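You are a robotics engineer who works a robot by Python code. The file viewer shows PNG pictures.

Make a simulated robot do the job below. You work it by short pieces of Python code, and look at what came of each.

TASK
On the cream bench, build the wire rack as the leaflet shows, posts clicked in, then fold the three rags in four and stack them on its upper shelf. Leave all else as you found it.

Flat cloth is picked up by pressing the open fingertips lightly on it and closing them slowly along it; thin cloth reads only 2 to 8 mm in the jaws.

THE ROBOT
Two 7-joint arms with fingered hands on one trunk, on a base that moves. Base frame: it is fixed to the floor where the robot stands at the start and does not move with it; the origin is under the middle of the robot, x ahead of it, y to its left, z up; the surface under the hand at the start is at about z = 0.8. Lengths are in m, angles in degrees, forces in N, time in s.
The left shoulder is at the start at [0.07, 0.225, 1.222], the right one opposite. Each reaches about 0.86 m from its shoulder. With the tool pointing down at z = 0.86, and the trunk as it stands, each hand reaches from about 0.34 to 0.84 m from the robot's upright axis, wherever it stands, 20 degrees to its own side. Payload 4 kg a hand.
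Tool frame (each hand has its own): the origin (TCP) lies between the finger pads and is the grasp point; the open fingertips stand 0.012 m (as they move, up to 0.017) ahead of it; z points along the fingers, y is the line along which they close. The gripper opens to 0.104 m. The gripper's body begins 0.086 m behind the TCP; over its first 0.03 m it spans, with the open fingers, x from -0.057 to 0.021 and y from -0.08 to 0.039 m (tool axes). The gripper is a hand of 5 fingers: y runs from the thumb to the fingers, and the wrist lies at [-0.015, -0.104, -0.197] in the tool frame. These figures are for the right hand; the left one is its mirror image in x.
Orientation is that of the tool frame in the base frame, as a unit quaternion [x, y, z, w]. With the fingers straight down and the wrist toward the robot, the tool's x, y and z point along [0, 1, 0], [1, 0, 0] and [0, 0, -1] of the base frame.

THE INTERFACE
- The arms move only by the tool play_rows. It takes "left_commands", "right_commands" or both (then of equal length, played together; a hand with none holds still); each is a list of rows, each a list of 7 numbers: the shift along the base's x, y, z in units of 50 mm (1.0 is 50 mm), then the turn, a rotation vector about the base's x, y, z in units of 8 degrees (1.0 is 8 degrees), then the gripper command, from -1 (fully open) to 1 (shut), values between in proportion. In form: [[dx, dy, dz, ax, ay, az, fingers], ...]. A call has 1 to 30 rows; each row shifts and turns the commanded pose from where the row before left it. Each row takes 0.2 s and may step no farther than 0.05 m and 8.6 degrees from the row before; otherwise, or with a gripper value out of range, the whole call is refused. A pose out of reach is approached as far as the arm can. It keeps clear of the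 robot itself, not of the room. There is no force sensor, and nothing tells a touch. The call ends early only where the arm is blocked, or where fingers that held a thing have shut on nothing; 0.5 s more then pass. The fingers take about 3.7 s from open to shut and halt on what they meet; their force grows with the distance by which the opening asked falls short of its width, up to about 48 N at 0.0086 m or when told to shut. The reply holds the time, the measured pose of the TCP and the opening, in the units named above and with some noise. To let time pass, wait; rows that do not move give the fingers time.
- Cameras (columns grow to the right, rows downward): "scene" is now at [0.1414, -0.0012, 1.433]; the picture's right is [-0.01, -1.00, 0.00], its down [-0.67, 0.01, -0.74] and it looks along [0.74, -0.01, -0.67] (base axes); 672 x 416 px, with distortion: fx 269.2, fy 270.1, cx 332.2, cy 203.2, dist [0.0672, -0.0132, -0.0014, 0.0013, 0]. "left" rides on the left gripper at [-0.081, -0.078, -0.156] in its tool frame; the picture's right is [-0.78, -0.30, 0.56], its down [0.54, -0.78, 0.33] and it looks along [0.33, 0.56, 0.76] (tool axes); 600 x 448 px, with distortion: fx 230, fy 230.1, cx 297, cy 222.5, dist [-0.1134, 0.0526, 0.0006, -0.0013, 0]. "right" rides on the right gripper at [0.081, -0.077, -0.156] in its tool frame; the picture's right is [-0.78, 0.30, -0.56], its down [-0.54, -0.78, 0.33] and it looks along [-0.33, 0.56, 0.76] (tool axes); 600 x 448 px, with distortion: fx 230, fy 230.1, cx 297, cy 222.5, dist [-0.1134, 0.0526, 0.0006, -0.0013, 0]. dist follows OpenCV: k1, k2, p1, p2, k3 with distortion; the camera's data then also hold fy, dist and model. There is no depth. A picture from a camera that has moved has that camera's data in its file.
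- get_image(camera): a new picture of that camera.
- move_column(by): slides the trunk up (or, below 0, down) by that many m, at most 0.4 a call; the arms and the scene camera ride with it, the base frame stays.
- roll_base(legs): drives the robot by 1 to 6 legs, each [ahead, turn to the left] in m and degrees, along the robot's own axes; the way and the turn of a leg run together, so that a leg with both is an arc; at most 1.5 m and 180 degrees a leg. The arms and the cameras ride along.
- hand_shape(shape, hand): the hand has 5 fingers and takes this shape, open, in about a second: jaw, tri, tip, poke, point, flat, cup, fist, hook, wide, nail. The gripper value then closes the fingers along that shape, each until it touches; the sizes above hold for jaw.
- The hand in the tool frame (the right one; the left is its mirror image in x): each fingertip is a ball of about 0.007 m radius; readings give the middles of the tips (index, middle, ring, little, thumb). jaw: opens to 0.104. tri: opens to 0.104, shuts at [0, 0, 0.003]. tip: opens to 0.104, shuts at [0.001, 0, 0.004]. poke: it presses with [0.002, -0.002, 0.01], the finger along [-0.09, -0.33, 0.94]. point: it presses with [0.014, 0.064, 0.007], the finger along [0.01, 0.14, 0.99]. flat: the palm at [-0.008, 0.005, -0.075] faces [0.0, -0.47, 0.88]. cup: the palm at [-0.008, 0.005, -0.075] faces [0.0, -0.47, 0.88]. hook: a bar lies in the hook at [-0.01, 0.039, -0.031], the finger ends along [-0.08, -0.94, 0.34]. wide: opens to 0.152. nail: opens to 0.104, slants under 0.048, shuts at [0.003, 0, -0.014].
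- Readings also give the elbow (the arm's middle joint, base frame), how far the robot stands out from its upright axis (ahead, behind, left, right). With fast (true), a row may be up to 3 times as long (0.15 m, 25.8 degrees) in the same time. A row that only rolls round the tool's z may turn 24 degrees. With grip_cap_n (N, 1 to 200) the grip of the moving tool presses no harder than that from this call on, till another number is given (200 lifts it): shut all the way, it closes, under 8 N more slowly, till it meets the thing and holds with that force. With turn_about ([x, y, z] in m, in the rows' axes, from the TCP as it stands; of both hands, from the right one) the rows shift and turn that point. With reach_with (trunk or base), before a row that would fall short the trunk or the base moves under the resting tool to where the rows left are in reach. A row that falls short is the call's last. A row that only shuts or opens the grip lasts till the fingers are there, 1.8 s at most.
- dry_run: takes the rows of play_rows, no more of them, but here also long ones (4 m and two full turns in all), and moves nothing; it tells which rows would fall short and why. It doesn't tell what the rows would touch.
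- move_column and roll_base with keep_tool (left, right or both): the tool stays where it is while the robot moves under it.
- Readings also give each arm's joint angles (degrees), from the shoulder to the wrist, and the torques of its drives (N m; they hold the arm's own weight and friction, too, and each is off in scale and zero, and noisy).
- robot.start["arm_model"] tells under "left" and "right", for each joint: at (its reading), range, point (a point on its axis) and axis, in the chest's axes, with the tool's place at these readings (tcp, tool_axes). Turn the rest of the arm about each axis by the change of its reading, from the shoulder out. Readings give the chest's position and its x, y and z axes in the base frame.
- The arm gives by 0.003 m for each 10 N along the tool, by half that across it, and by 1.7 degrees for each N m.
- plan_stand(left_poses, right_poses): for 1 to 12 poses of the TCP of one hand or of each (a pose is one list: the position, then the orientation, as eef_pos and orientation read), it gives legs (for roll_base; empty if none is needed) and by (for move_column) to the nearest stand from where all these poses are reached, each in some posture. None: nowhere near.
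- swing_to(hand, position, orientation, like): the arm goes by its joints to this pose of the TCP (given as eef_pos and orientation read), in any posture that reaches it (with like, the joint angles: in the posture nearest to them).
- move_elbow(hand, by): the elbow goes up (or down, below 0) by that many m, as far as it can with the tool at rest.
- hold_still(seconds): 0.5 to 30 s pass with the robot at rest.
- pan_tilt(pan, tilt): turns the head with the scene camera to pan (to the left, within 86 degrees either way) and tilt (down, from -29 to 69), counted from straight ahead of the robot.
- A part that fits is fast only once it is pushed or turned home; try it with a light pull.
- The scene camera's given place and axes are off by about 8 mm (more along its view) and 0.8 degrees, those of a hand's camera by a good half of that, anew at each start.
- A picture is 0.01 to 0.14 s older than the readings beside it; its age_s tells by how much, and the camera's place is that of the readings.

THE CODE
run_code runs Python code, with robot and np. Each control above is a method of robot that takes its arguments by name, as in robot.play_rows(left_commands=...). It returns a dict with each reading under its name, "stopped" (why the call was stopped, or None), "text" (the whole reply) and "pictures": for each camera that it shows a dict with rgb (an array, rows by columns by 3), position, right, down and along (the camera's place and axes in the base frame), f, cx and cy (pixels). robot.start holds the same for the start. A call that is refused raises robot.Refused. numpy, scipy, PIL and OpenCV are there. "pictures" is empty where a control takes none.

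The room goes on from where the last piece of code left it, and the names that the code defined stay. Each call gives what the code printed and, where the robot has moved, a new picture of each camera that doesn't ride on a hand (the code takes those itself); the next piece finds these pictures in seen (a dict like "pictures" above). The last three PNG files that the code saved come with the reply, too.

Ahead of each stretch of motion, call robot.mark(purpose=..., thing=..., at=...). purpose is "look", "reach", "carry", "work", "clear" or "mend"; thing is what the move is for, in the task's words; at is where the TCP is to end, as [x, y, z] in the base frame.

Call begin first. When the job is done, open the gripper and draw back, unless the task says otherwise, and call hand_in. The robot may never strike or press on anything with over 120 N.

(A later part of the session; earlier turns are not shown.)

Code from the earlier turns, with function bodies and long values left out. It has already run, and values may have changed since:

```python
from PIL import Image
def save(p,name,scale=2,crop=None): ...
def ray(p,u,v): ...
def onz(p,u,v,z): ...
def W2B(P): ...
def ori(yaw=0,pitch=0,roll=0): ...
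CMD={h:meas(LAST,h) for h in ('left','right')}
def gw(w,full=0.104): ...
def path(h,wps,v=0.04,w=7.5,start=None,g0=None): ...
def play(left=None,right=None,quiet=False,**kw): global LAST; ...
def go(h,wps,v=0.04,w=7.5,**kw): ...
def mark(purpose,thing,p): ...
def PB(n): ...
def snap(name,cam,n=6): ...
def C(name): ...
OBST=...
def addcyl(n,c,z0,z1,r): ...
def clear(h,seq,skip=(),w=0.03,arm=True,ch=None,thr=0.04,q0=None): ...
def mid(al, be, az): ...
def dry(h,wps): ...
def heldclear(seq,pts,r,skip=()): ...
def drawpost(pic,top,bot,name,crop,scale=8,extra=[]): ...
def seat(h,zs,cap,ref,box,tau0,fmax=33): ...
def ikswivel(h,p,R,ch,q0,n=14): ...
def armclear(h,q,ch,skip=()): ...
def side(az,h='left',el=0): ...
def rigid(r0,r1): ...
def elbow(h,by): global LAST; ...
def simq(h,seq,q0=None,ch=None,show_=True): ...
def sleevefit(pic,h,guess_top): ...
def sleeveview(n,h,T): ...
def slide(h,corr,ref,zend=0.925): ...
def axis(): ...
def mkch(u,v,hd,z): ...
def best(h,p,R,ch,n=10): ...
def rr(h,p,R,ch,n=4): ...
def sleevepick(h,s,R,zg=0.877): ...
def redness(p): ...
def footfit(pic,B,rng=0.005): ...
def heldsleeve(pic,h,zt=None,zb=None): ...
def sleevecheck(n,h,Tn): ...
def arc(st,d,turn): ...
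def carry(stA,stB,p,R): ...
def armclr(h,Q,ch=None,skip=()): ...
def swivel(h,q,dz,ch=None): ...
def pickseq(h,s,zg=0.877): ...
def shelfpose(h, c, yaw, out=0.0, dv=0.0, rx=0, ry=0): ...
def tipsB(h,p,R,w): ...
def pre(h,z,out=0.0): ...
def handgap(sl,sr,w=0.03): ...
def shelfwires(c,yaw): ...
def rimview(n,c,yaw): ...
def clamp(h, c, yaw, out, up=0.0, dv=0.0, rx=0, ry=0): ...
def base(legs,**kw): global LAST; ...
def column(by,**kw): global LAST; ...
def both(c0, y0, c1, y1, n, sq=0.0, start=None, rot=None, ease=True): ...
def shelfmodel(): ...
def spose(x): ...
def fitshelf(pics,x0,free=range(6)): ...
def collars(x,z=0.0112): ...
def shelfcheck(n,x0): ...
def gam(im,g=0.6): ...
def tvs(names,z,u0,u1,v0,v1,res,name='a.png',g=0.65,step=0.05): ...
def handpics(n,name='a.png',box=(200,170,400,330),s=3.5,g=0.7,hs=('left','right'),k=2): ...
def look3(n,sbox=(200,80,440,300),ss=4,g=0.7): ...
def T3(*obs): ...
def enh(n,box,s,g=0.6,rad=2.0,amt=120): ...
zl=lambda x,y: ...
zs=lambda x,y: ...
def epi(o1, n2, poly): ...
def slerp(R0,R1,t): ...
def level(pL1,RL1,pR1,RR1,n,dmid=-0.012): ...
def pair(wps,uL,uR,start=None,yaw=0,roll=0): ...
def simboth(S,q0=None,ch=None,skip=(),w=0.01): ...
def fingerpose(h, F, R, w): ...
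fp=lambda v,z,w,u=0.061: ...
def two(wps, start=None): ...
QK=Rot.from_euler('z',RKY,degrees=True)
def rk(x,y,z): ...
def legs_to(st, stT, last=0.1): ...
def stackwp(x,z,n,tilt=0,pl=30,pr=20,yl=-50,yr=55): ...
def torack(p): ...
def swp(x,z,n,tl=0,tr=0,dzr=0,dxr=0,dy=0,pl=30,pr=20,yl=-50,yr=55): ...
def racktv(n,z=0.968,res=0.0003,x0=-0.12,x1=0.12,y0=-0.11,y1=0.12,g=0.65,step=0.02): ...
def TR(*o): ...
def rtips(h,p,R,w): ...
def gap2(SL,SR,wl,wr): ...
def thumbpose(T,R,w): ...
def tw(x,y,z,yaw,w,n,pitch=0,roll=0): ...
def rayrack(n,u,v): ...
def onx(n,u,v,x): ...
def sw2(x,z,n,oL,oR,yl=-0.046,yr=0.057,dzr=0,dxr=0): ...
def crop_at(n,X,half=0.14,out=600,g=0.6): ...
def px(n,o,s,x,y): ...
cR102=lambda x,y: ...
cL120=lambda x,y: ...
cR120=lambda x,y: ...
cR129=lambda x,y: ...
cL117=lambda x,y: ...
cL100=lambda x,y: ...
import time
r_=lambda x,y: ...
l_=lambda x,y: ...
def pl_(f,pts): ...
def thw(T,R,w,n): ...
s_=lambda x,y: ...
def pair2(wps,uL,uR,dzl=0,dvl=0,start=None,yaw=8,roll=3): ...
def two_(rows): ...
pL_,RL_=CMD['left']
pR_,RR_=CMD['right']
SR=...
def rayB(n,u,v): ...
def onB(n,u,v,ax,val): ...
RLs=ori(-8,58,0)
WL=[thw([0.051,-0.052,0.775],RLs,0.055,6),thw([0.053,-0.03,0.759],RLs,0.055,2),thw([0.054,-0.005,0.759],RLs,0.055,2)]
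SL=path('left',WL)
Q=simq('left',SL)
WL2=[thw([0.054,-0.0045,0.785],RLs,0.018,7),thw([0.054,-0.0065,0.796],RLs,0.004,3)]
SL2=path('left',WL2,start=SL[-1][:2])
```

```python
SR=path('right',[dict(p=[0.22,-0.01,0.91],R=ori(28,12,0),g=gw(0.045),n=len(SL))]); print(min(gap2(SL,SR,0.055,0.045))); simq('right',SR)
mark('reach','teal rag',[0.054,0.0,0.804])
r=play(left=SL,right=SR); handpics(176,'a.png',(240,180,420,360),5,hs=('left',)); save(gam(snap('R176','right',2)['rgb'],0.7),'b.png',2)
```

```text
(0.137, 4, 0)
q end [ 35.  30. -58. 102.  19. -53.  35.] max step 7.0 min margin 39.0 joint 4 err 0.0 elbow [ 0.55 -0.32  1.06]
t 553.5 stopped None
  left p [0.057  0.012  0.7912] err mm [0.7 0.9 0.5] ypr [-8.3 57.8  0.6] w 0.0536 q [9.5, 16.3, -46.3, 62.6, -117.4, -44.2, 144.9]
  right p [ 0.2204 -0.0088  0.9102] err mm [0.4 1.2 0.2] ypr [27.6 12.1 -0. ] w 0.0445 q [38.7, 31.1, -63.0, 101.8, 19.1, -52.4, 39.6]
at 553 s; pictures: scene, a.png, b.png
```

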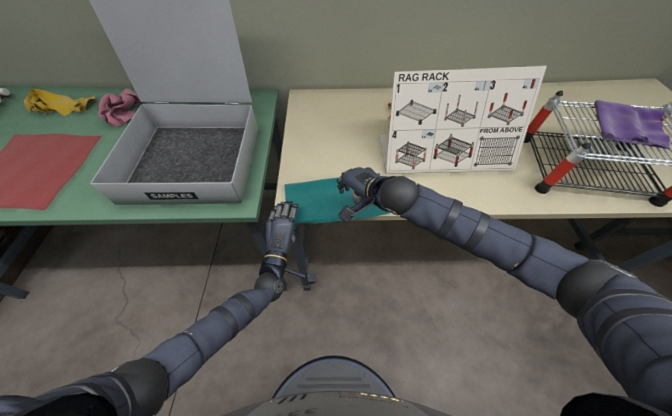

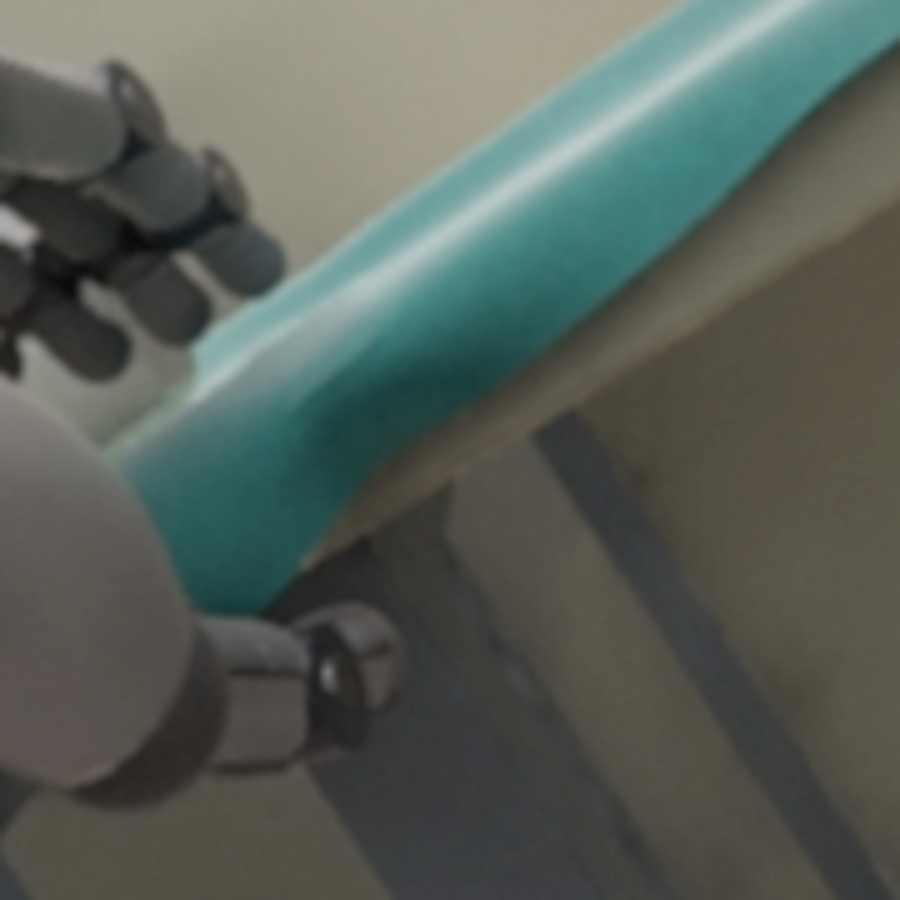

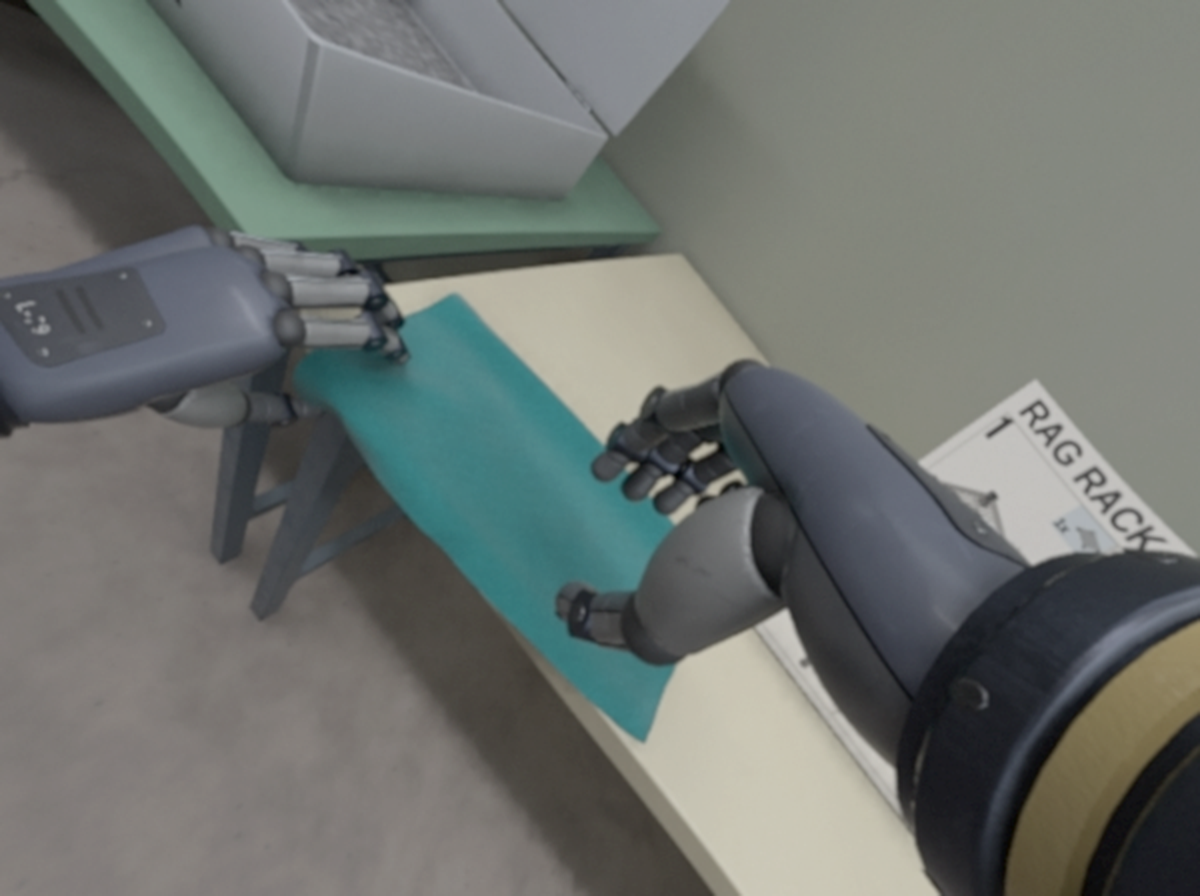

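```python
r=play(left=path('left',[thw([0.053,-0.0058,0.785],RLs,0.019,7)]))
snap('L177','left',2); snap('R177','right',2)
Image.fromarray(np.hstack([enh('L177',(250,205,370,325),7),enh('R177',(110,140,230,260),7)])).save('a.png')
```

```text
t 555.3 stopped None
  left p [0.0543 0.002  0.8012] err mm [ 0.4  1.2 -0.2] ypr [-8.4 57.7  0.7] w 0.0243 q [7.0, 17.9, -45.1, 67.9, -115.9, -42.9, 141.8]
at 555 s; pictures: scene, a.png
```

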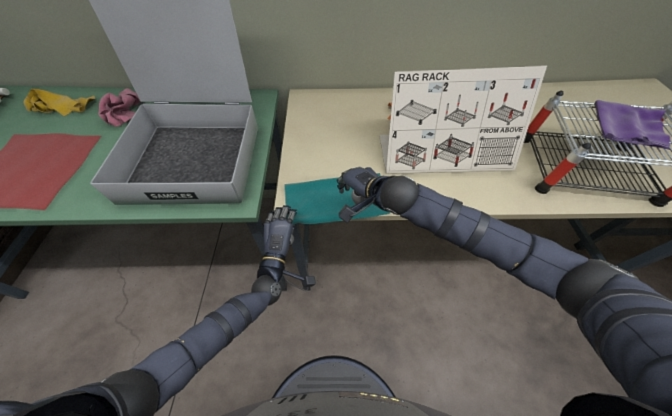

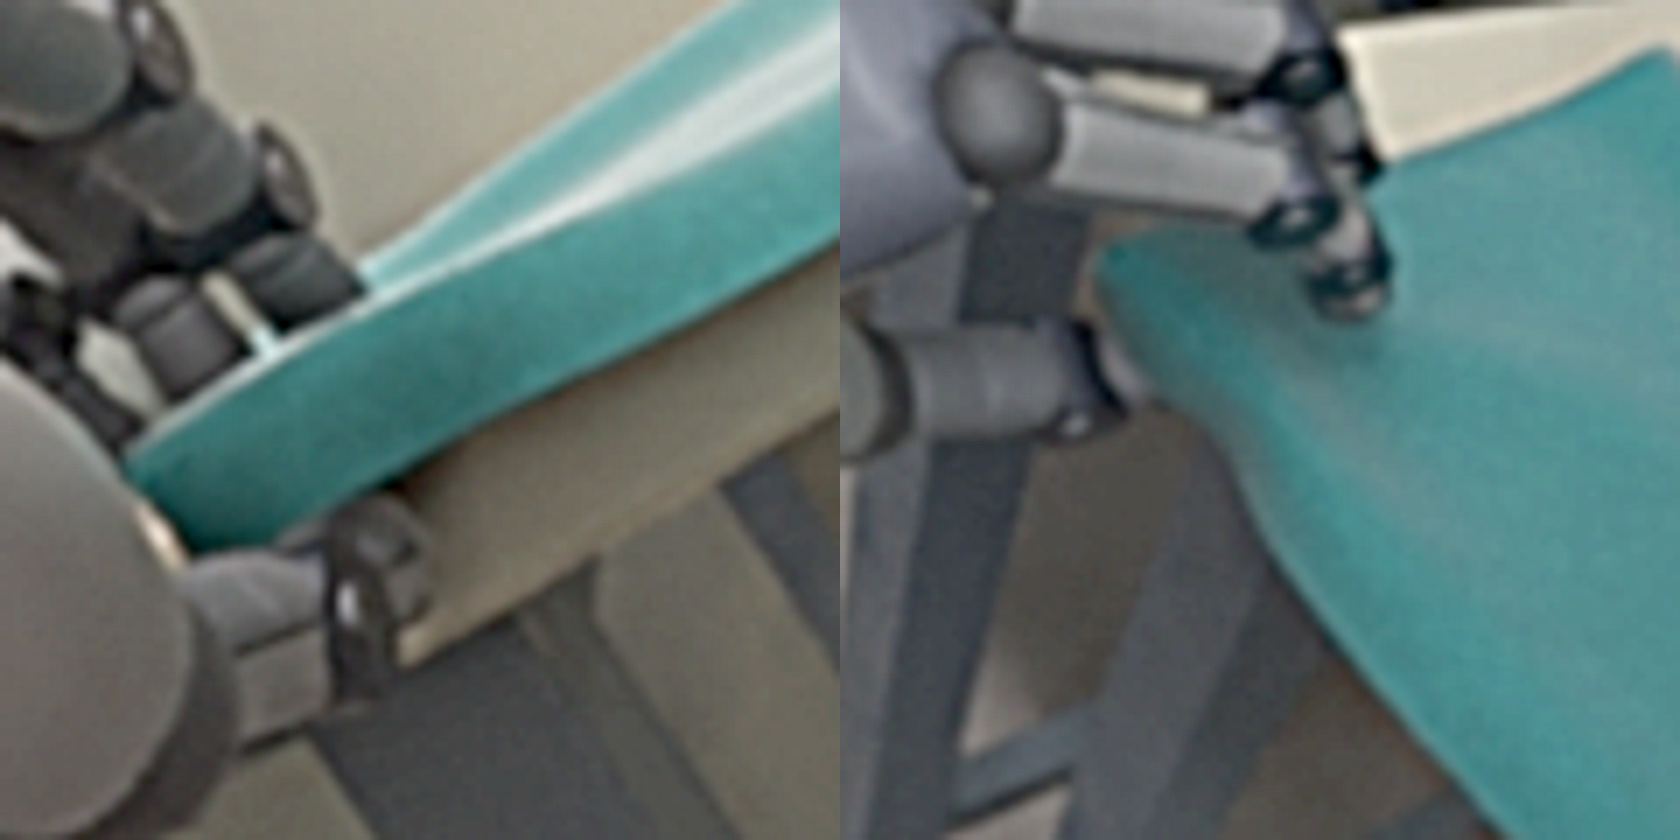

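```python
r=play(left=path('left',[thw([0.053,-0.0075,0.797],RLs,0.004,4),dict(g=1,gnow=True,n=2)]),grip_cap_n=20)
snap('L178','left',2); snap('R178','right',2)
Image.fromarray(np.hstack([enh('L178',(250,205,370,325),7),enh('R178',(110,140,230,260),7)])).save('a.png')
```

```text
t 557.1 stopped None
  left p [ 0.054  -0.0035  0.8065] err mm [ 0.7  1.3 -0.6] ypr [-8.4 57.7  0.7] w 0.0087 q [5.2, 18.1, -43.3, 70.4, -116.6, -41.7, 140.8]
at 557 s; pictures: scene, a.png
```

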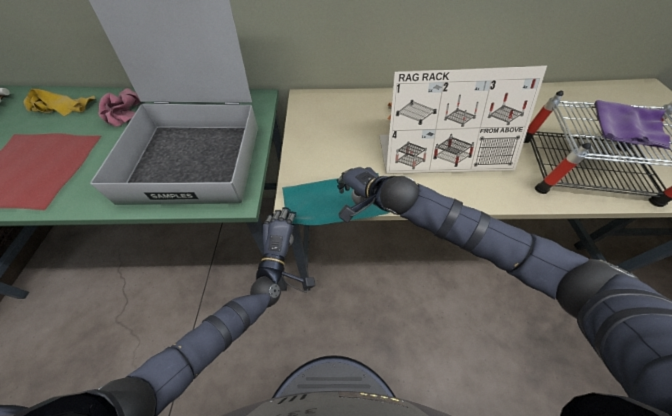

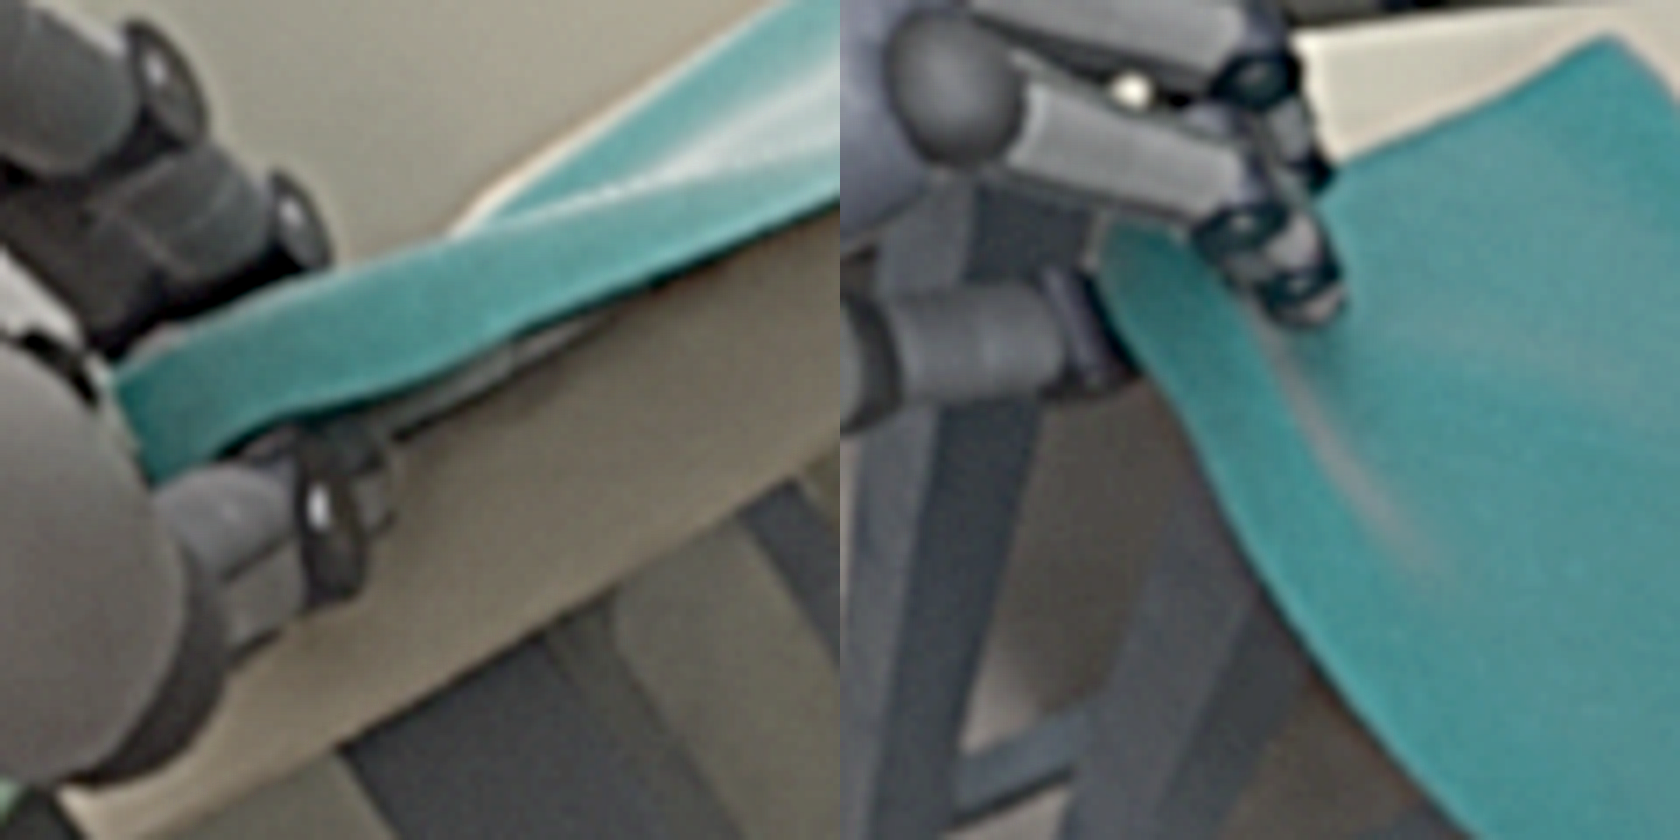

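```python
r=go('left',[dict(p=[0.0535,-0.003,0.823],R=ori(-12,46,0),n=2)])
mark('reach','teal rag',[0.04,0.125,0.811])
r=base([[0.135,0]],keep_tool='left'); print(axis())
look3(179,(220,140,400,300),5)
tvs(['S179','R179'],0.805,-0.02,0.16,0.02,0.20,0.0002,'s.png',step=0.02)
```

```text
t 558.0 stopped None
  left p [ 0.0539 -0.0018  0.8229] err mm [ 0.4  1.2 -0.1] ypr [-11.6  45.6  -0. ] w 0.0087 q [-1.1, 16.2, -28.5, 85.0, -96.0, -16.5, 112.9]
t 561.5 stopped None
left B [ 0.0536 -0.005   0.8228] w 0.0087 q [-20.3, 23.3, -32.1, 100.9, -103.7, -26.8, 117.3] elb [-0.1738 -0.4444  1.003 ]
right B [0.2221 0.1235 0.9104] w 0.0445 q [38.7, 31.1, -63.0, 101.8, 19.0, -52.4, 39.6] elb [ 0.5568 -0.1745  1.075 ]
base [ 0.1734 -0.4306] hd -0.7999999999999972 chest z 1.2972
(np.float64(0.17341187210495998), np.float64(-0.4306364738535893), np.float64(-0.7999999999999972))
at 561 s; pictures: scene, l.png, r.png, s.png
```

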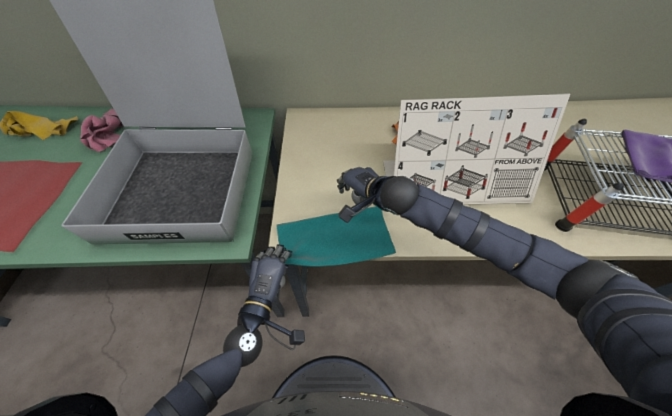

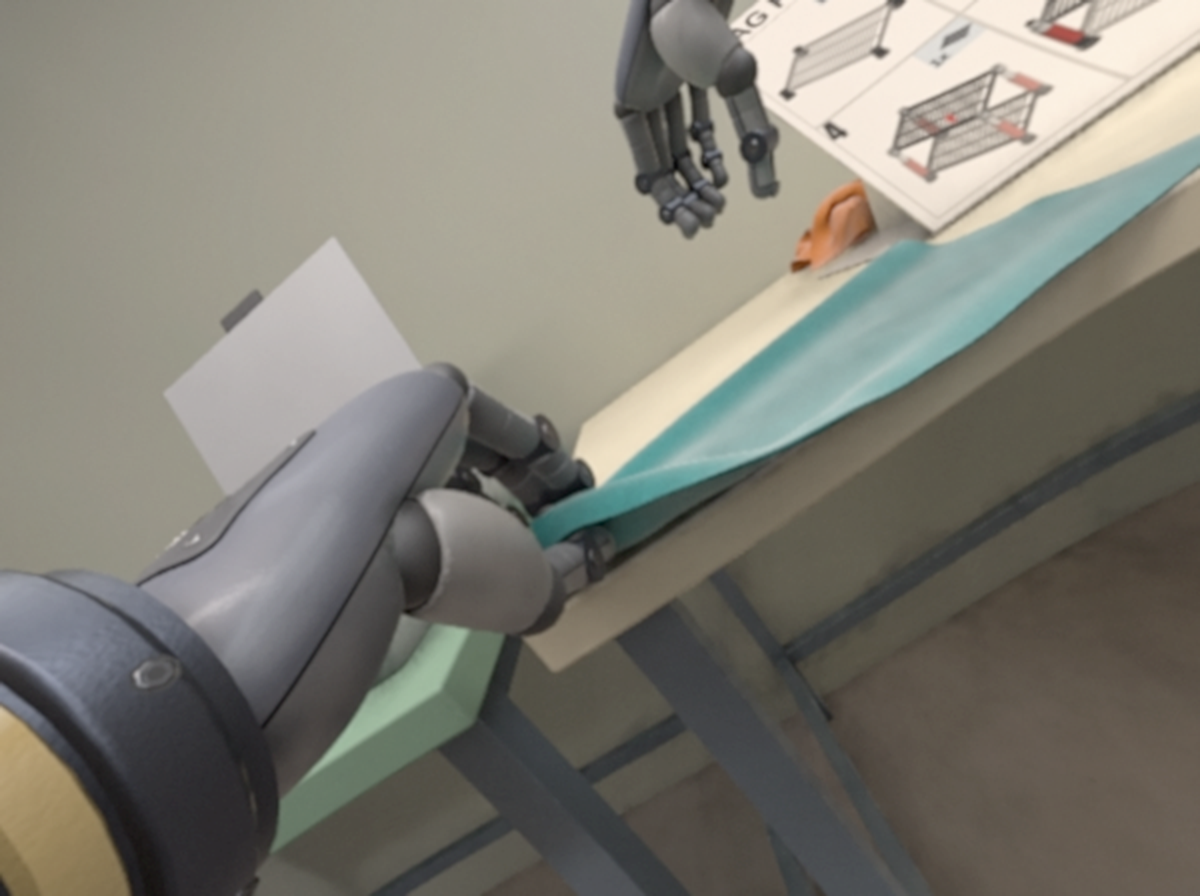

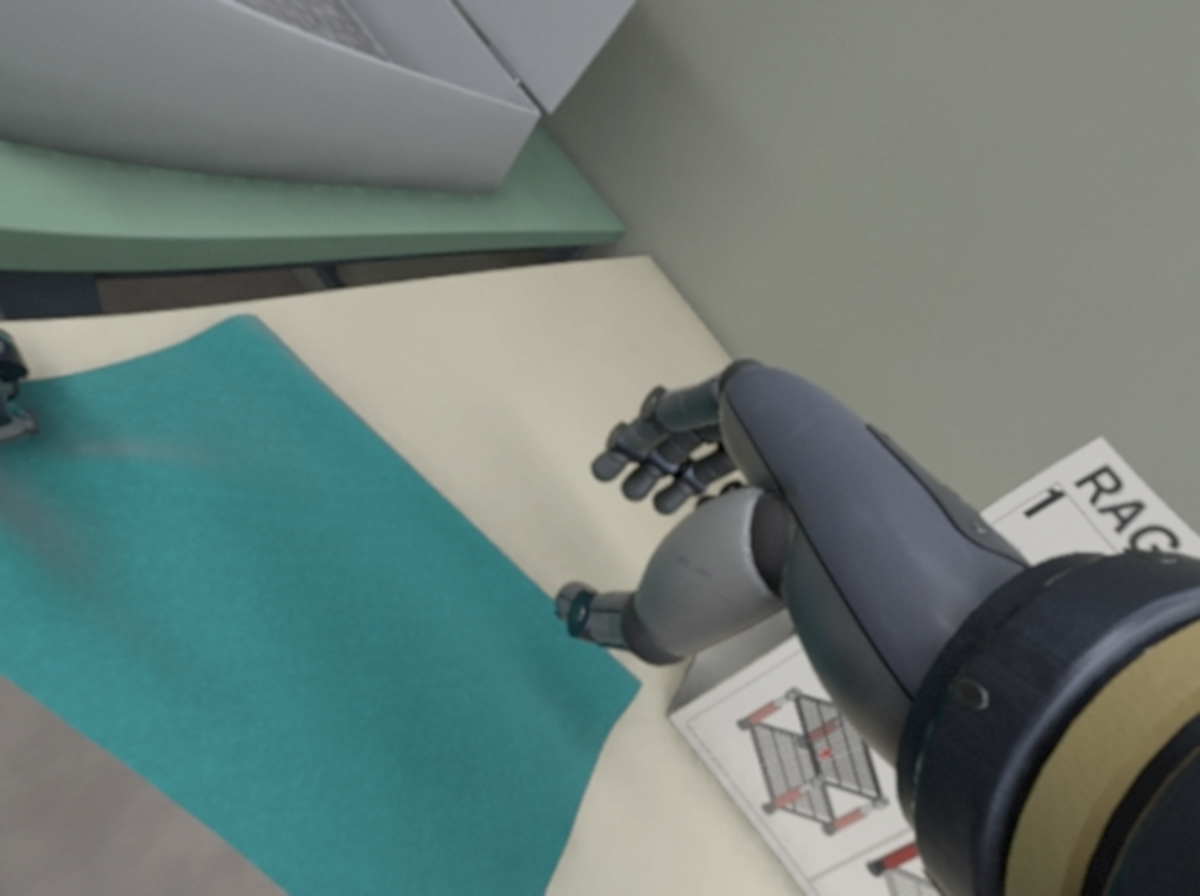

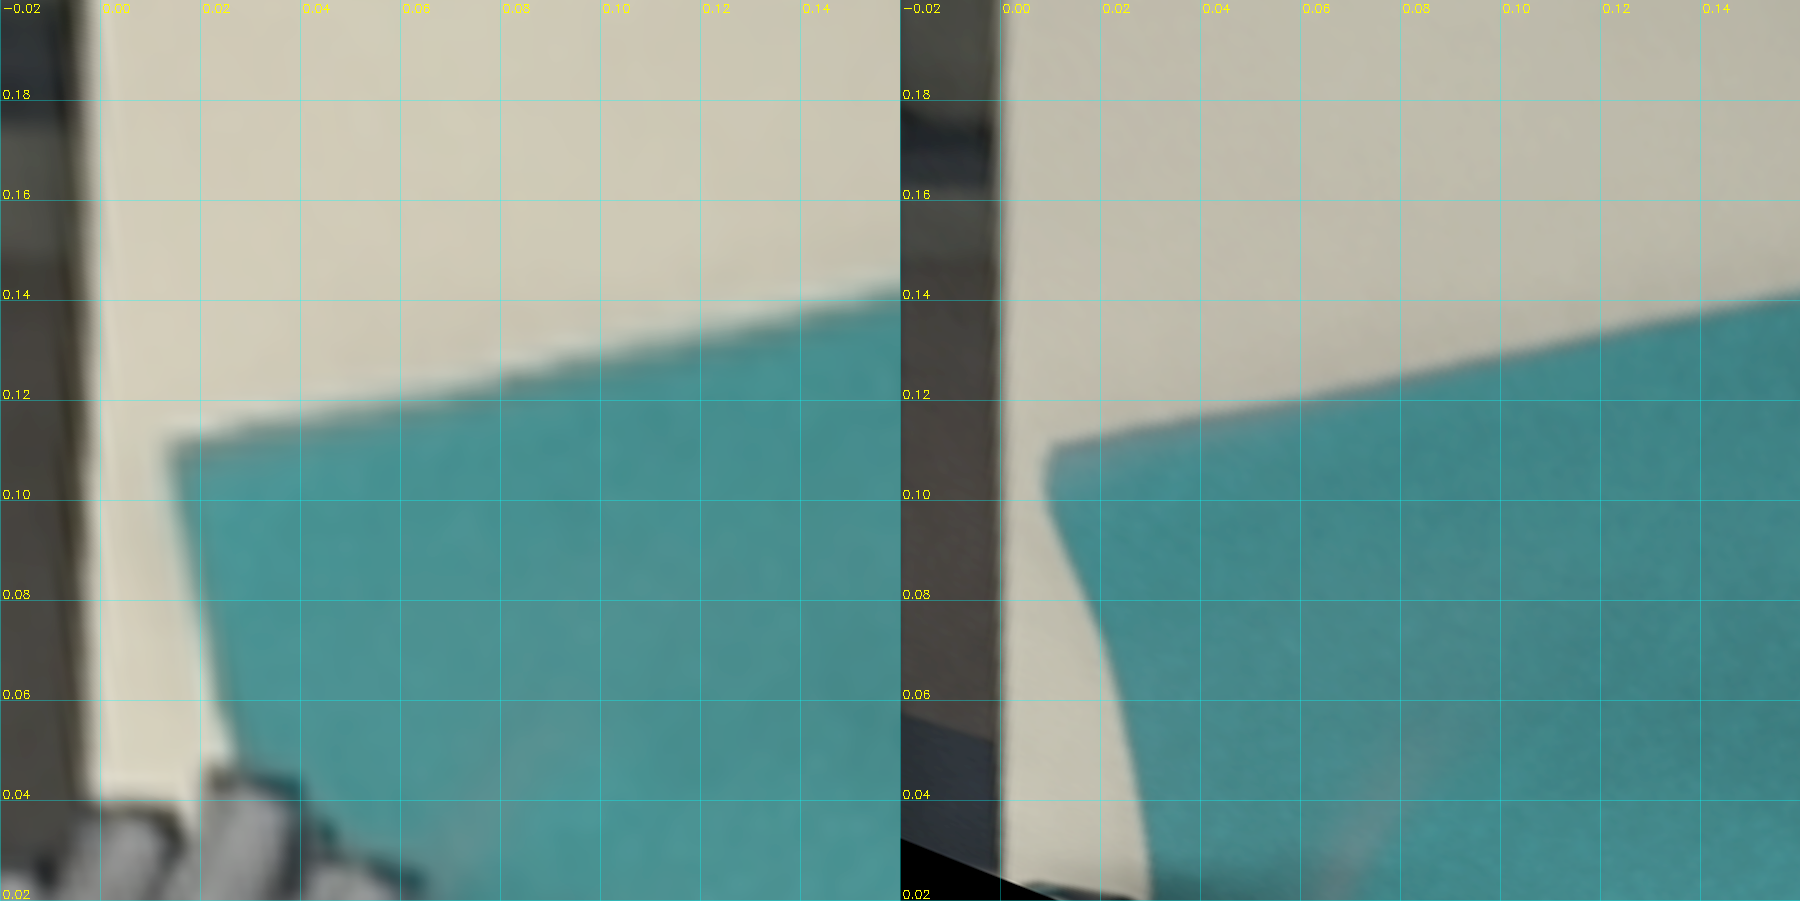

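```python
RRf=ori(20,3,0); pRf=np.array([0.029,0.107,0.8110]); print(tipsB('right',pRf,RRf,0.038).round(3).tolist())
SR=path('right',[dict(p=pRf+[0.02,0.008,0.04],R=RRf,g=gw(0.038),n=5),dict(p=pRf+[0,0,0.015],n=2),dict(p=pRf,n=2)])
print(gap2([(*CMD['left'],1)],SR,0.006,0.04)); Q=simq('right',SR); armclr('right',Q); clear('right',SR,arm=False,w=0.04)
```

```text
[[0.014, 0.13, 0.808], [0.03, 0.135, 0.808], [0.045, 0.142, 0.812], [0.038, 0.082, 0.807]]
[(0.149, 9, 79), (0.121, 4, 71), (0.092, 4, 74), (0.068, 4, 74), (0.048, 21, 74), (0.038, 21, 74), (0.031, 21, 74), (0.031, 21, 74), (0.03, 20, 74)]
q end [ 39.  -6. -70.  63.   4. -57.  52.] max step 8.0 min margin 17.0 joint 2 err 0.0 elbow [ 0.35 -0.15  1.05]
arm clearance {}
clearance (m,row,sphere of 84): {'bench': (-0.0014, 8, 68)} q end
at 561 s; pictures: none, as the robot has not moved
```

```python
r=play(right=SR); snap('R180','right',3); snap('L180','left',2)
Image.fromarray(np.hstack([enh('R180',(240,190,360,340),6),enh('L180',(250,170,370,290),7.5)])).save('a.png')
```

```text
t 563.7 stopped None
  right p [0.0289 0.1084 0.8144] err mm [-0.1  1.4  3.4] ypr [19.6  3.1  0.1] w 0.0395 q [46.4, -4.5, -82.3, 62.9, 10.9, -55.9, 62.2]
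at 564 s; pictures: scene, a.png
```

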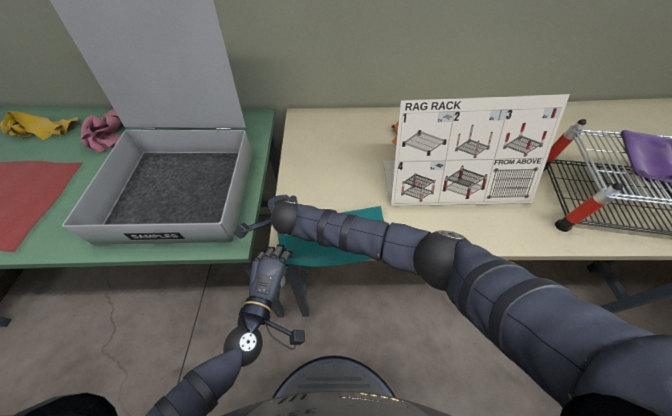

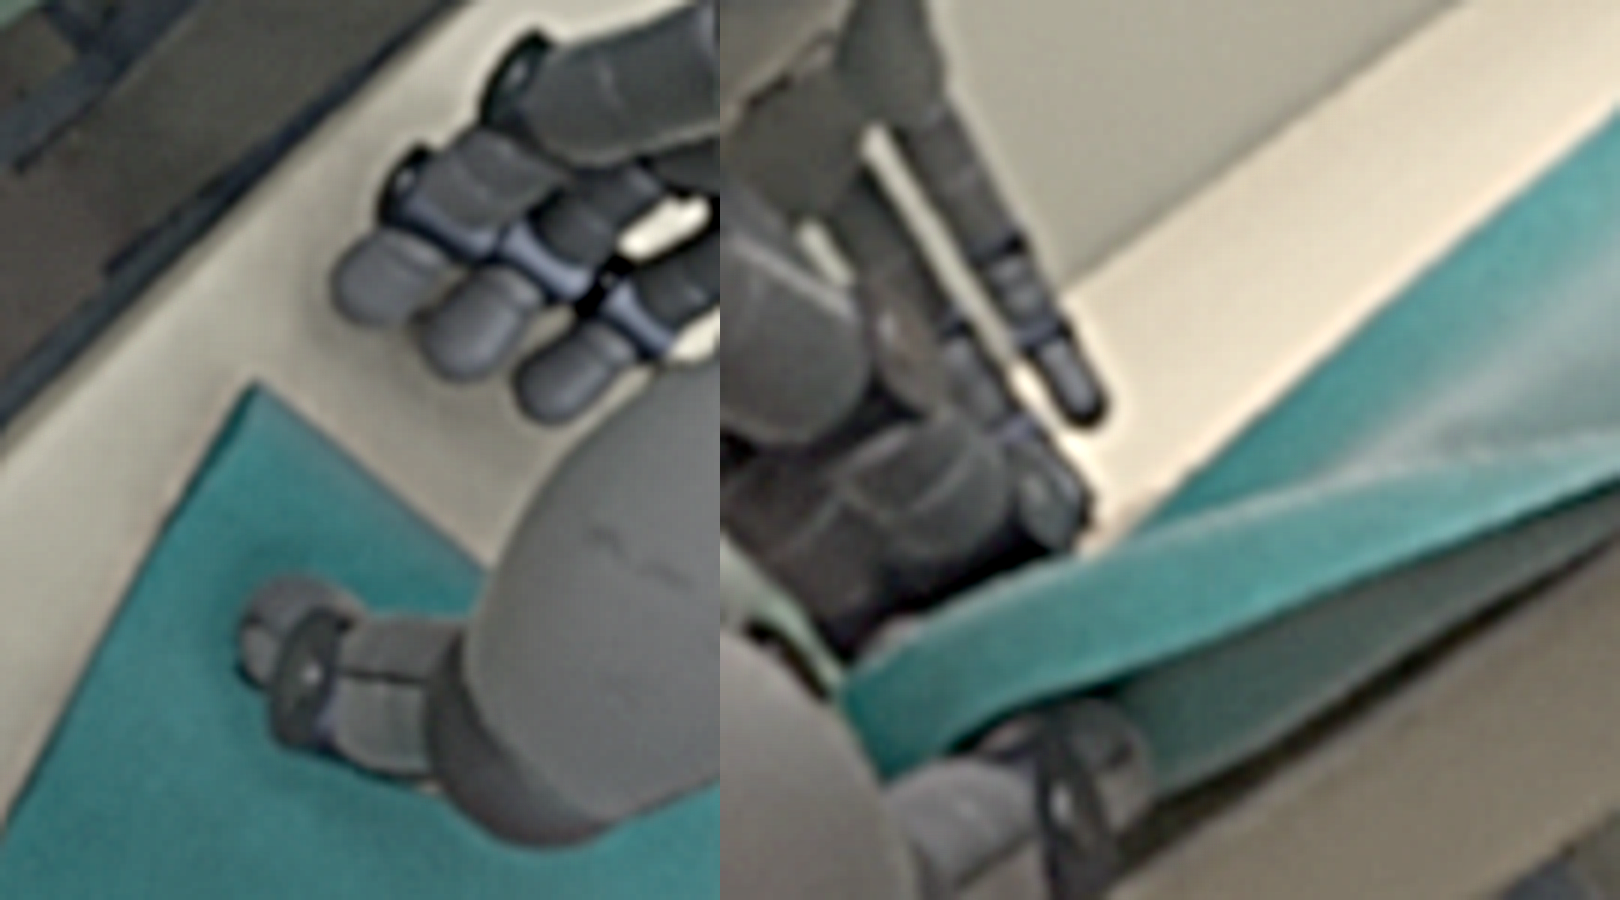

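```python
T0=tipsB('right',*CMD['right'],0.038)[3]; T0[2]=0.8088
W=[thw(T0,ori(20,-3,0),0.032,2),thw(T0+[-0.001,0.001,0],ori(20,-5,0),0.018,4),thw(T0+[-0.002,0.003,0.0005],ori(20,-4,0),0.006,4),dict(g=1,gnow=True,n=2)]
SR=path('right',W); print([tipsB('right',s[0],s[1],max(0,0.104*(1-s[2])/2))[0].round(4).tolist() for s in SR[1::2]])
r=play(right=SR,grip_cap_n=20); snap('R181','right',3); snap('S181','scene',2)
Image.fromarray(np.hstack([enh('R181',(240,190,360,340),6),enh('S181',(250,190,310,280),10)])).save('a.png')
```

```text
[[0.0165, 0.1238, 0.8053], [0.0184, 0.1177, 0.8051], [0.0203, 0.1116, 0.8049], [0.0219, 0.107, 0.8059], [0.0234, 0.1024, 0.8068], [0.0244, 0.0996, 0.807]]
t 566.8 stopped None
  right p [0.0334 0.0977 0.8132] err mm [1.1 2.4 1.7] ypr [19.6 -3.8 -0.2] w 0.0057 q [49.9, -5.3, -84.7, 61.6, 21.7, -59.2, 59.2]
at 567 s; pictures: scene, a.png
```

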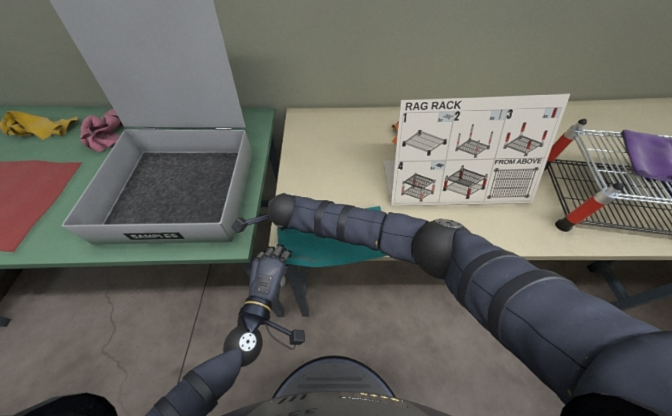

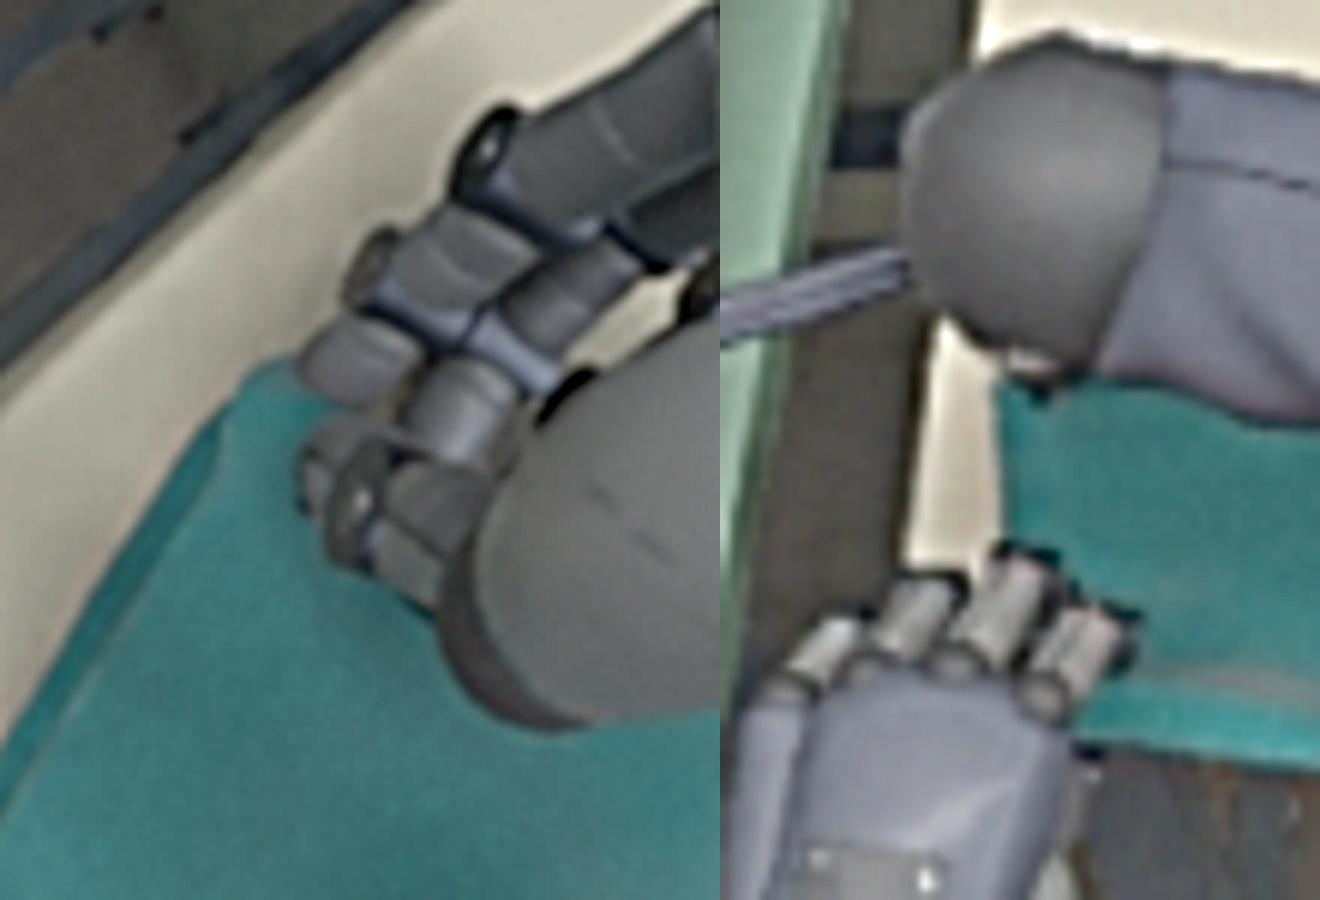

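```python
p,R=CMD['right']; r=go('right',[dict(p=p+[0,0,0.012],n=2)]); snap('R182','right',3); snap('S182','scene',2)
Image.fromarray(np.hstack([enh('R182',(240,190,360,340),6),enh('S182',(250,190,310,280),10)])).save('a.png')
```

```text
t 567.6 stopped None
  right p [0.0335 0.0964 0.823 ] err mm [ 1.1  1.1 -0.5] ypr [19.6 -4.  -0.3] w 0.0038 q [50.5, -4.8, -84.2, 63.7, 22.1, -61.1, 59.0]
at 568 s; pictures: scene, a.png
```

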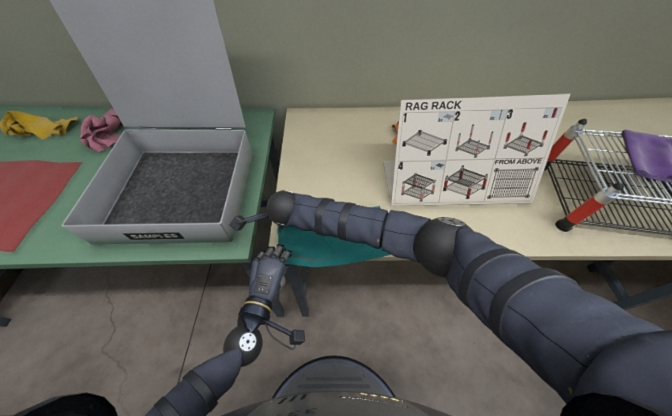

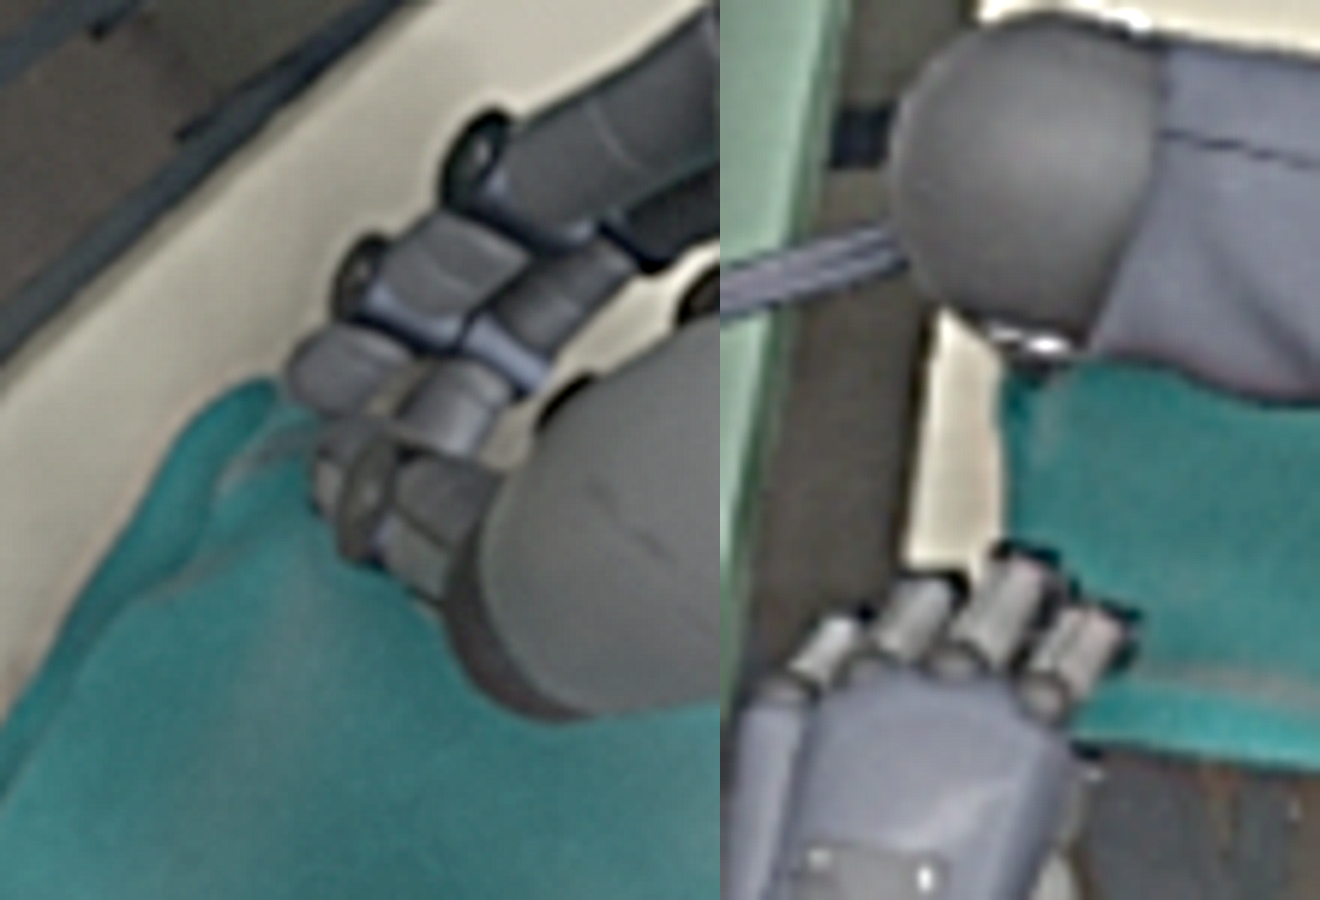

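```python
W=[([0.10,0.005,0.90],ori(-28,38,8),[0.082,0.111,0.90],ori(30,3,0),4),([0.19,0.03,1.01],ori(-45,28,15),[0.18,0.137,1.01],ori(47,10,0),5),([0.28,0.055,1.14],ori(-56,22,18),[0.28,0.163,1.14],ori(58,15,0),5)]
S=two(W); Q=simboth(S); print(gap2(S['left'],S['right'],0.006,0.004))
stR=(0.9725,-0.3426,-10.4)
for dv in (0,-0.04,-0.08):
    ch=mkch(0.9725-0.0*1+dv*np.sin(np.radians(10.4)),-0.3426+dv,-10.4,1.433); print(dv)
    for x,z,oL,oR in ((-0.18,1.24,(-62,22,18),(50,15,0)),(0.09,1.11,(-72,10,18),(55,15,0)),(-0.045,0.992,(-80,28,16),(52,-8,-4))):
        print('  ',x,best('left',rk(x,-0.04,z),QK*ori(*oL),ch,6),best('right',rk(x+0.02,0.065,z),QK*ori(*oR),ch,6))
```

```text
q end [ 51.  10. -57. 120.  19. -81.  20.] max step 19.0 min margin 15.0 joint 4 err 0.0 elbow [-0.09 -0.09  1.1 ]
arm clearance {}
clearance (m,row,sphere of 84): {'bench': (0.0257, 0, 68)} q end 
q end [ 75.  46. -68.  96.  92. -51. -14.] max step 8.0 min margin 22.0 joint 2 err 0.0 elbow [ 0.62 -0.13  1.24]
arm clearance {}
clearance (m,row,sphere of 84): {'bench': (0.0312, 0, 17)} q end 
gap 0.022 14 14
[(0.025, 21, 74), (0.024, 21, 74), (0.023, 21, 74), (0.023, 21, 74), (0.022, 21, 74), (0.023, 21, 74), (0.023, 21, 74), (0.024, 21, 74), (0.026, 21, 74), (0.027, 21, 74), (0.028, 9, 79), (0.03, 9, 79), (0.032, 9, 79), (0.035, 9, 79)]
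0
   -0.18 (array([-31.,  98.,  16., 125., -67.,  14., 132.]), 19, array([ 0.46, -0.13,  1.47]), ('leaflet', 0.348)) (array([ 85.,  -3., -89.,  72.,  56., -44.,  37.]), 20, array([1.23, 0.02, 1.41]), ('leaflet', 0.364))
   0.09 (array([ 45.,  32., -68., 115.,  37., -54.,  -0.]), 29, array([0.65, 0.  , 1.24]), ('postNL', 0.231)) (array([ 52.,  35., -64.,  93.,  65., -41.,  -7.]), 51, array([ 1.42, -0.12,  1.27]), ('postNR', 0.268))
   -0.045 (array([  6.,  33., -24.,  93., -85.,  46.,  91.]), 51, array([ 0.61, -0.15,  1.16]), ('postNL', 0.095)) (array([ 63.,   0., -88.,  56.,  58., -48.,   9.]), 23, array([ 1.25, -0.02,  1.28]), ('rack', 0.199))
-0.04
   -0.18 (array([ 21.,  70., -20., 117., -89.,  41., 142.]), 27, array([ 0.47, -0.16,  1.33]), ('leaflet', 0.348)) (array([ 84.,  -7., -86.,  60.,  63., -42.,  25.]), 16, array([ 1.21, -0.02,  1.4 ]), ('leaflet', 0.364))
   0.09 (array([ 40.,  26., -56., 107.,  41., -57., -14.]), 37, array([ 0.67, -0.05,  1.21]), ('postNL', 0.223)) (array([ 65.,  33., -80.,  83.,  79., -32., -11.]), 56, array([ 1.41, -0.12,  1.32]), ('postNR', 0.268))
   -0.045 (array([ 17.,  36., -35.,  85., -76.,  42.,  88.]), 59, array([ 0.6 , -0.14,  1.18]), ('postNL', 0.095)) (array([ 66.,  -6., -90.,  39.,  71., -44.,  -4.]), 17, array([ 1.2 , -0.05,  1.3 ]), ('rack', 0.199))
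-0.08
   -0.18 (array([ 23.,  45.,  -4., 109.,  78., -66., -43.]), 35, array([ 0.55, -0.16,  1.22]), ('leaflet', 0.348)) (array([ 82., -12., -80.,  44.,  70., -41.,   8.]), 11, array([ 1.17, -0.07,  1.39]), ('postNR', 0.363))
   0.09 (array([ 45.,  25., -58.,  99.,  47., -53., -18.]), 45, array([ 0.67, -0.07,  1.23]), ('postNL', 0.235)) (array([ 61.,  26., -68.,  71.,  82., -39., -25.]), 49, array([ 1.37, -0.15,  1.29]), ('postNR', 0.268))
   -0.045 (array([ 32.,  39., -55.,  76., -56.,  36.,  79.]), 62, array([ 0.59, -0.13,  1.21]), ('postNL', 0.095)) None
at 568 s; pictures: none, as the robot has not moved
```

```python
mark('carry','teal rag',[0.28,0.11,1.14])
r=play(**S); time.sleep(1.5); look3(183,(300,90,480,290),4.5)
```

```text
t 571.3 stopped None
  left p [0.2798 0.0558 1.1404] err mm [-0.2  0.8  0.4] ypr [-56.5  22.   18.2] w 0.0019 q [50.6, 9.5, -56.3, 120.4, 19.4, -81.2, 18.7]
  right p [0.2805 0.1623 1.1404] err mm [ 0.5 -0.7  0.4] ypr [57.5 15.2  0.1] w 0.0034 q [76.8, 46.5, -70.5, 96.8, 92.9, -49.5, -13.4]
at 574 s; pictures: scene, s.png, l.png, r.png
```

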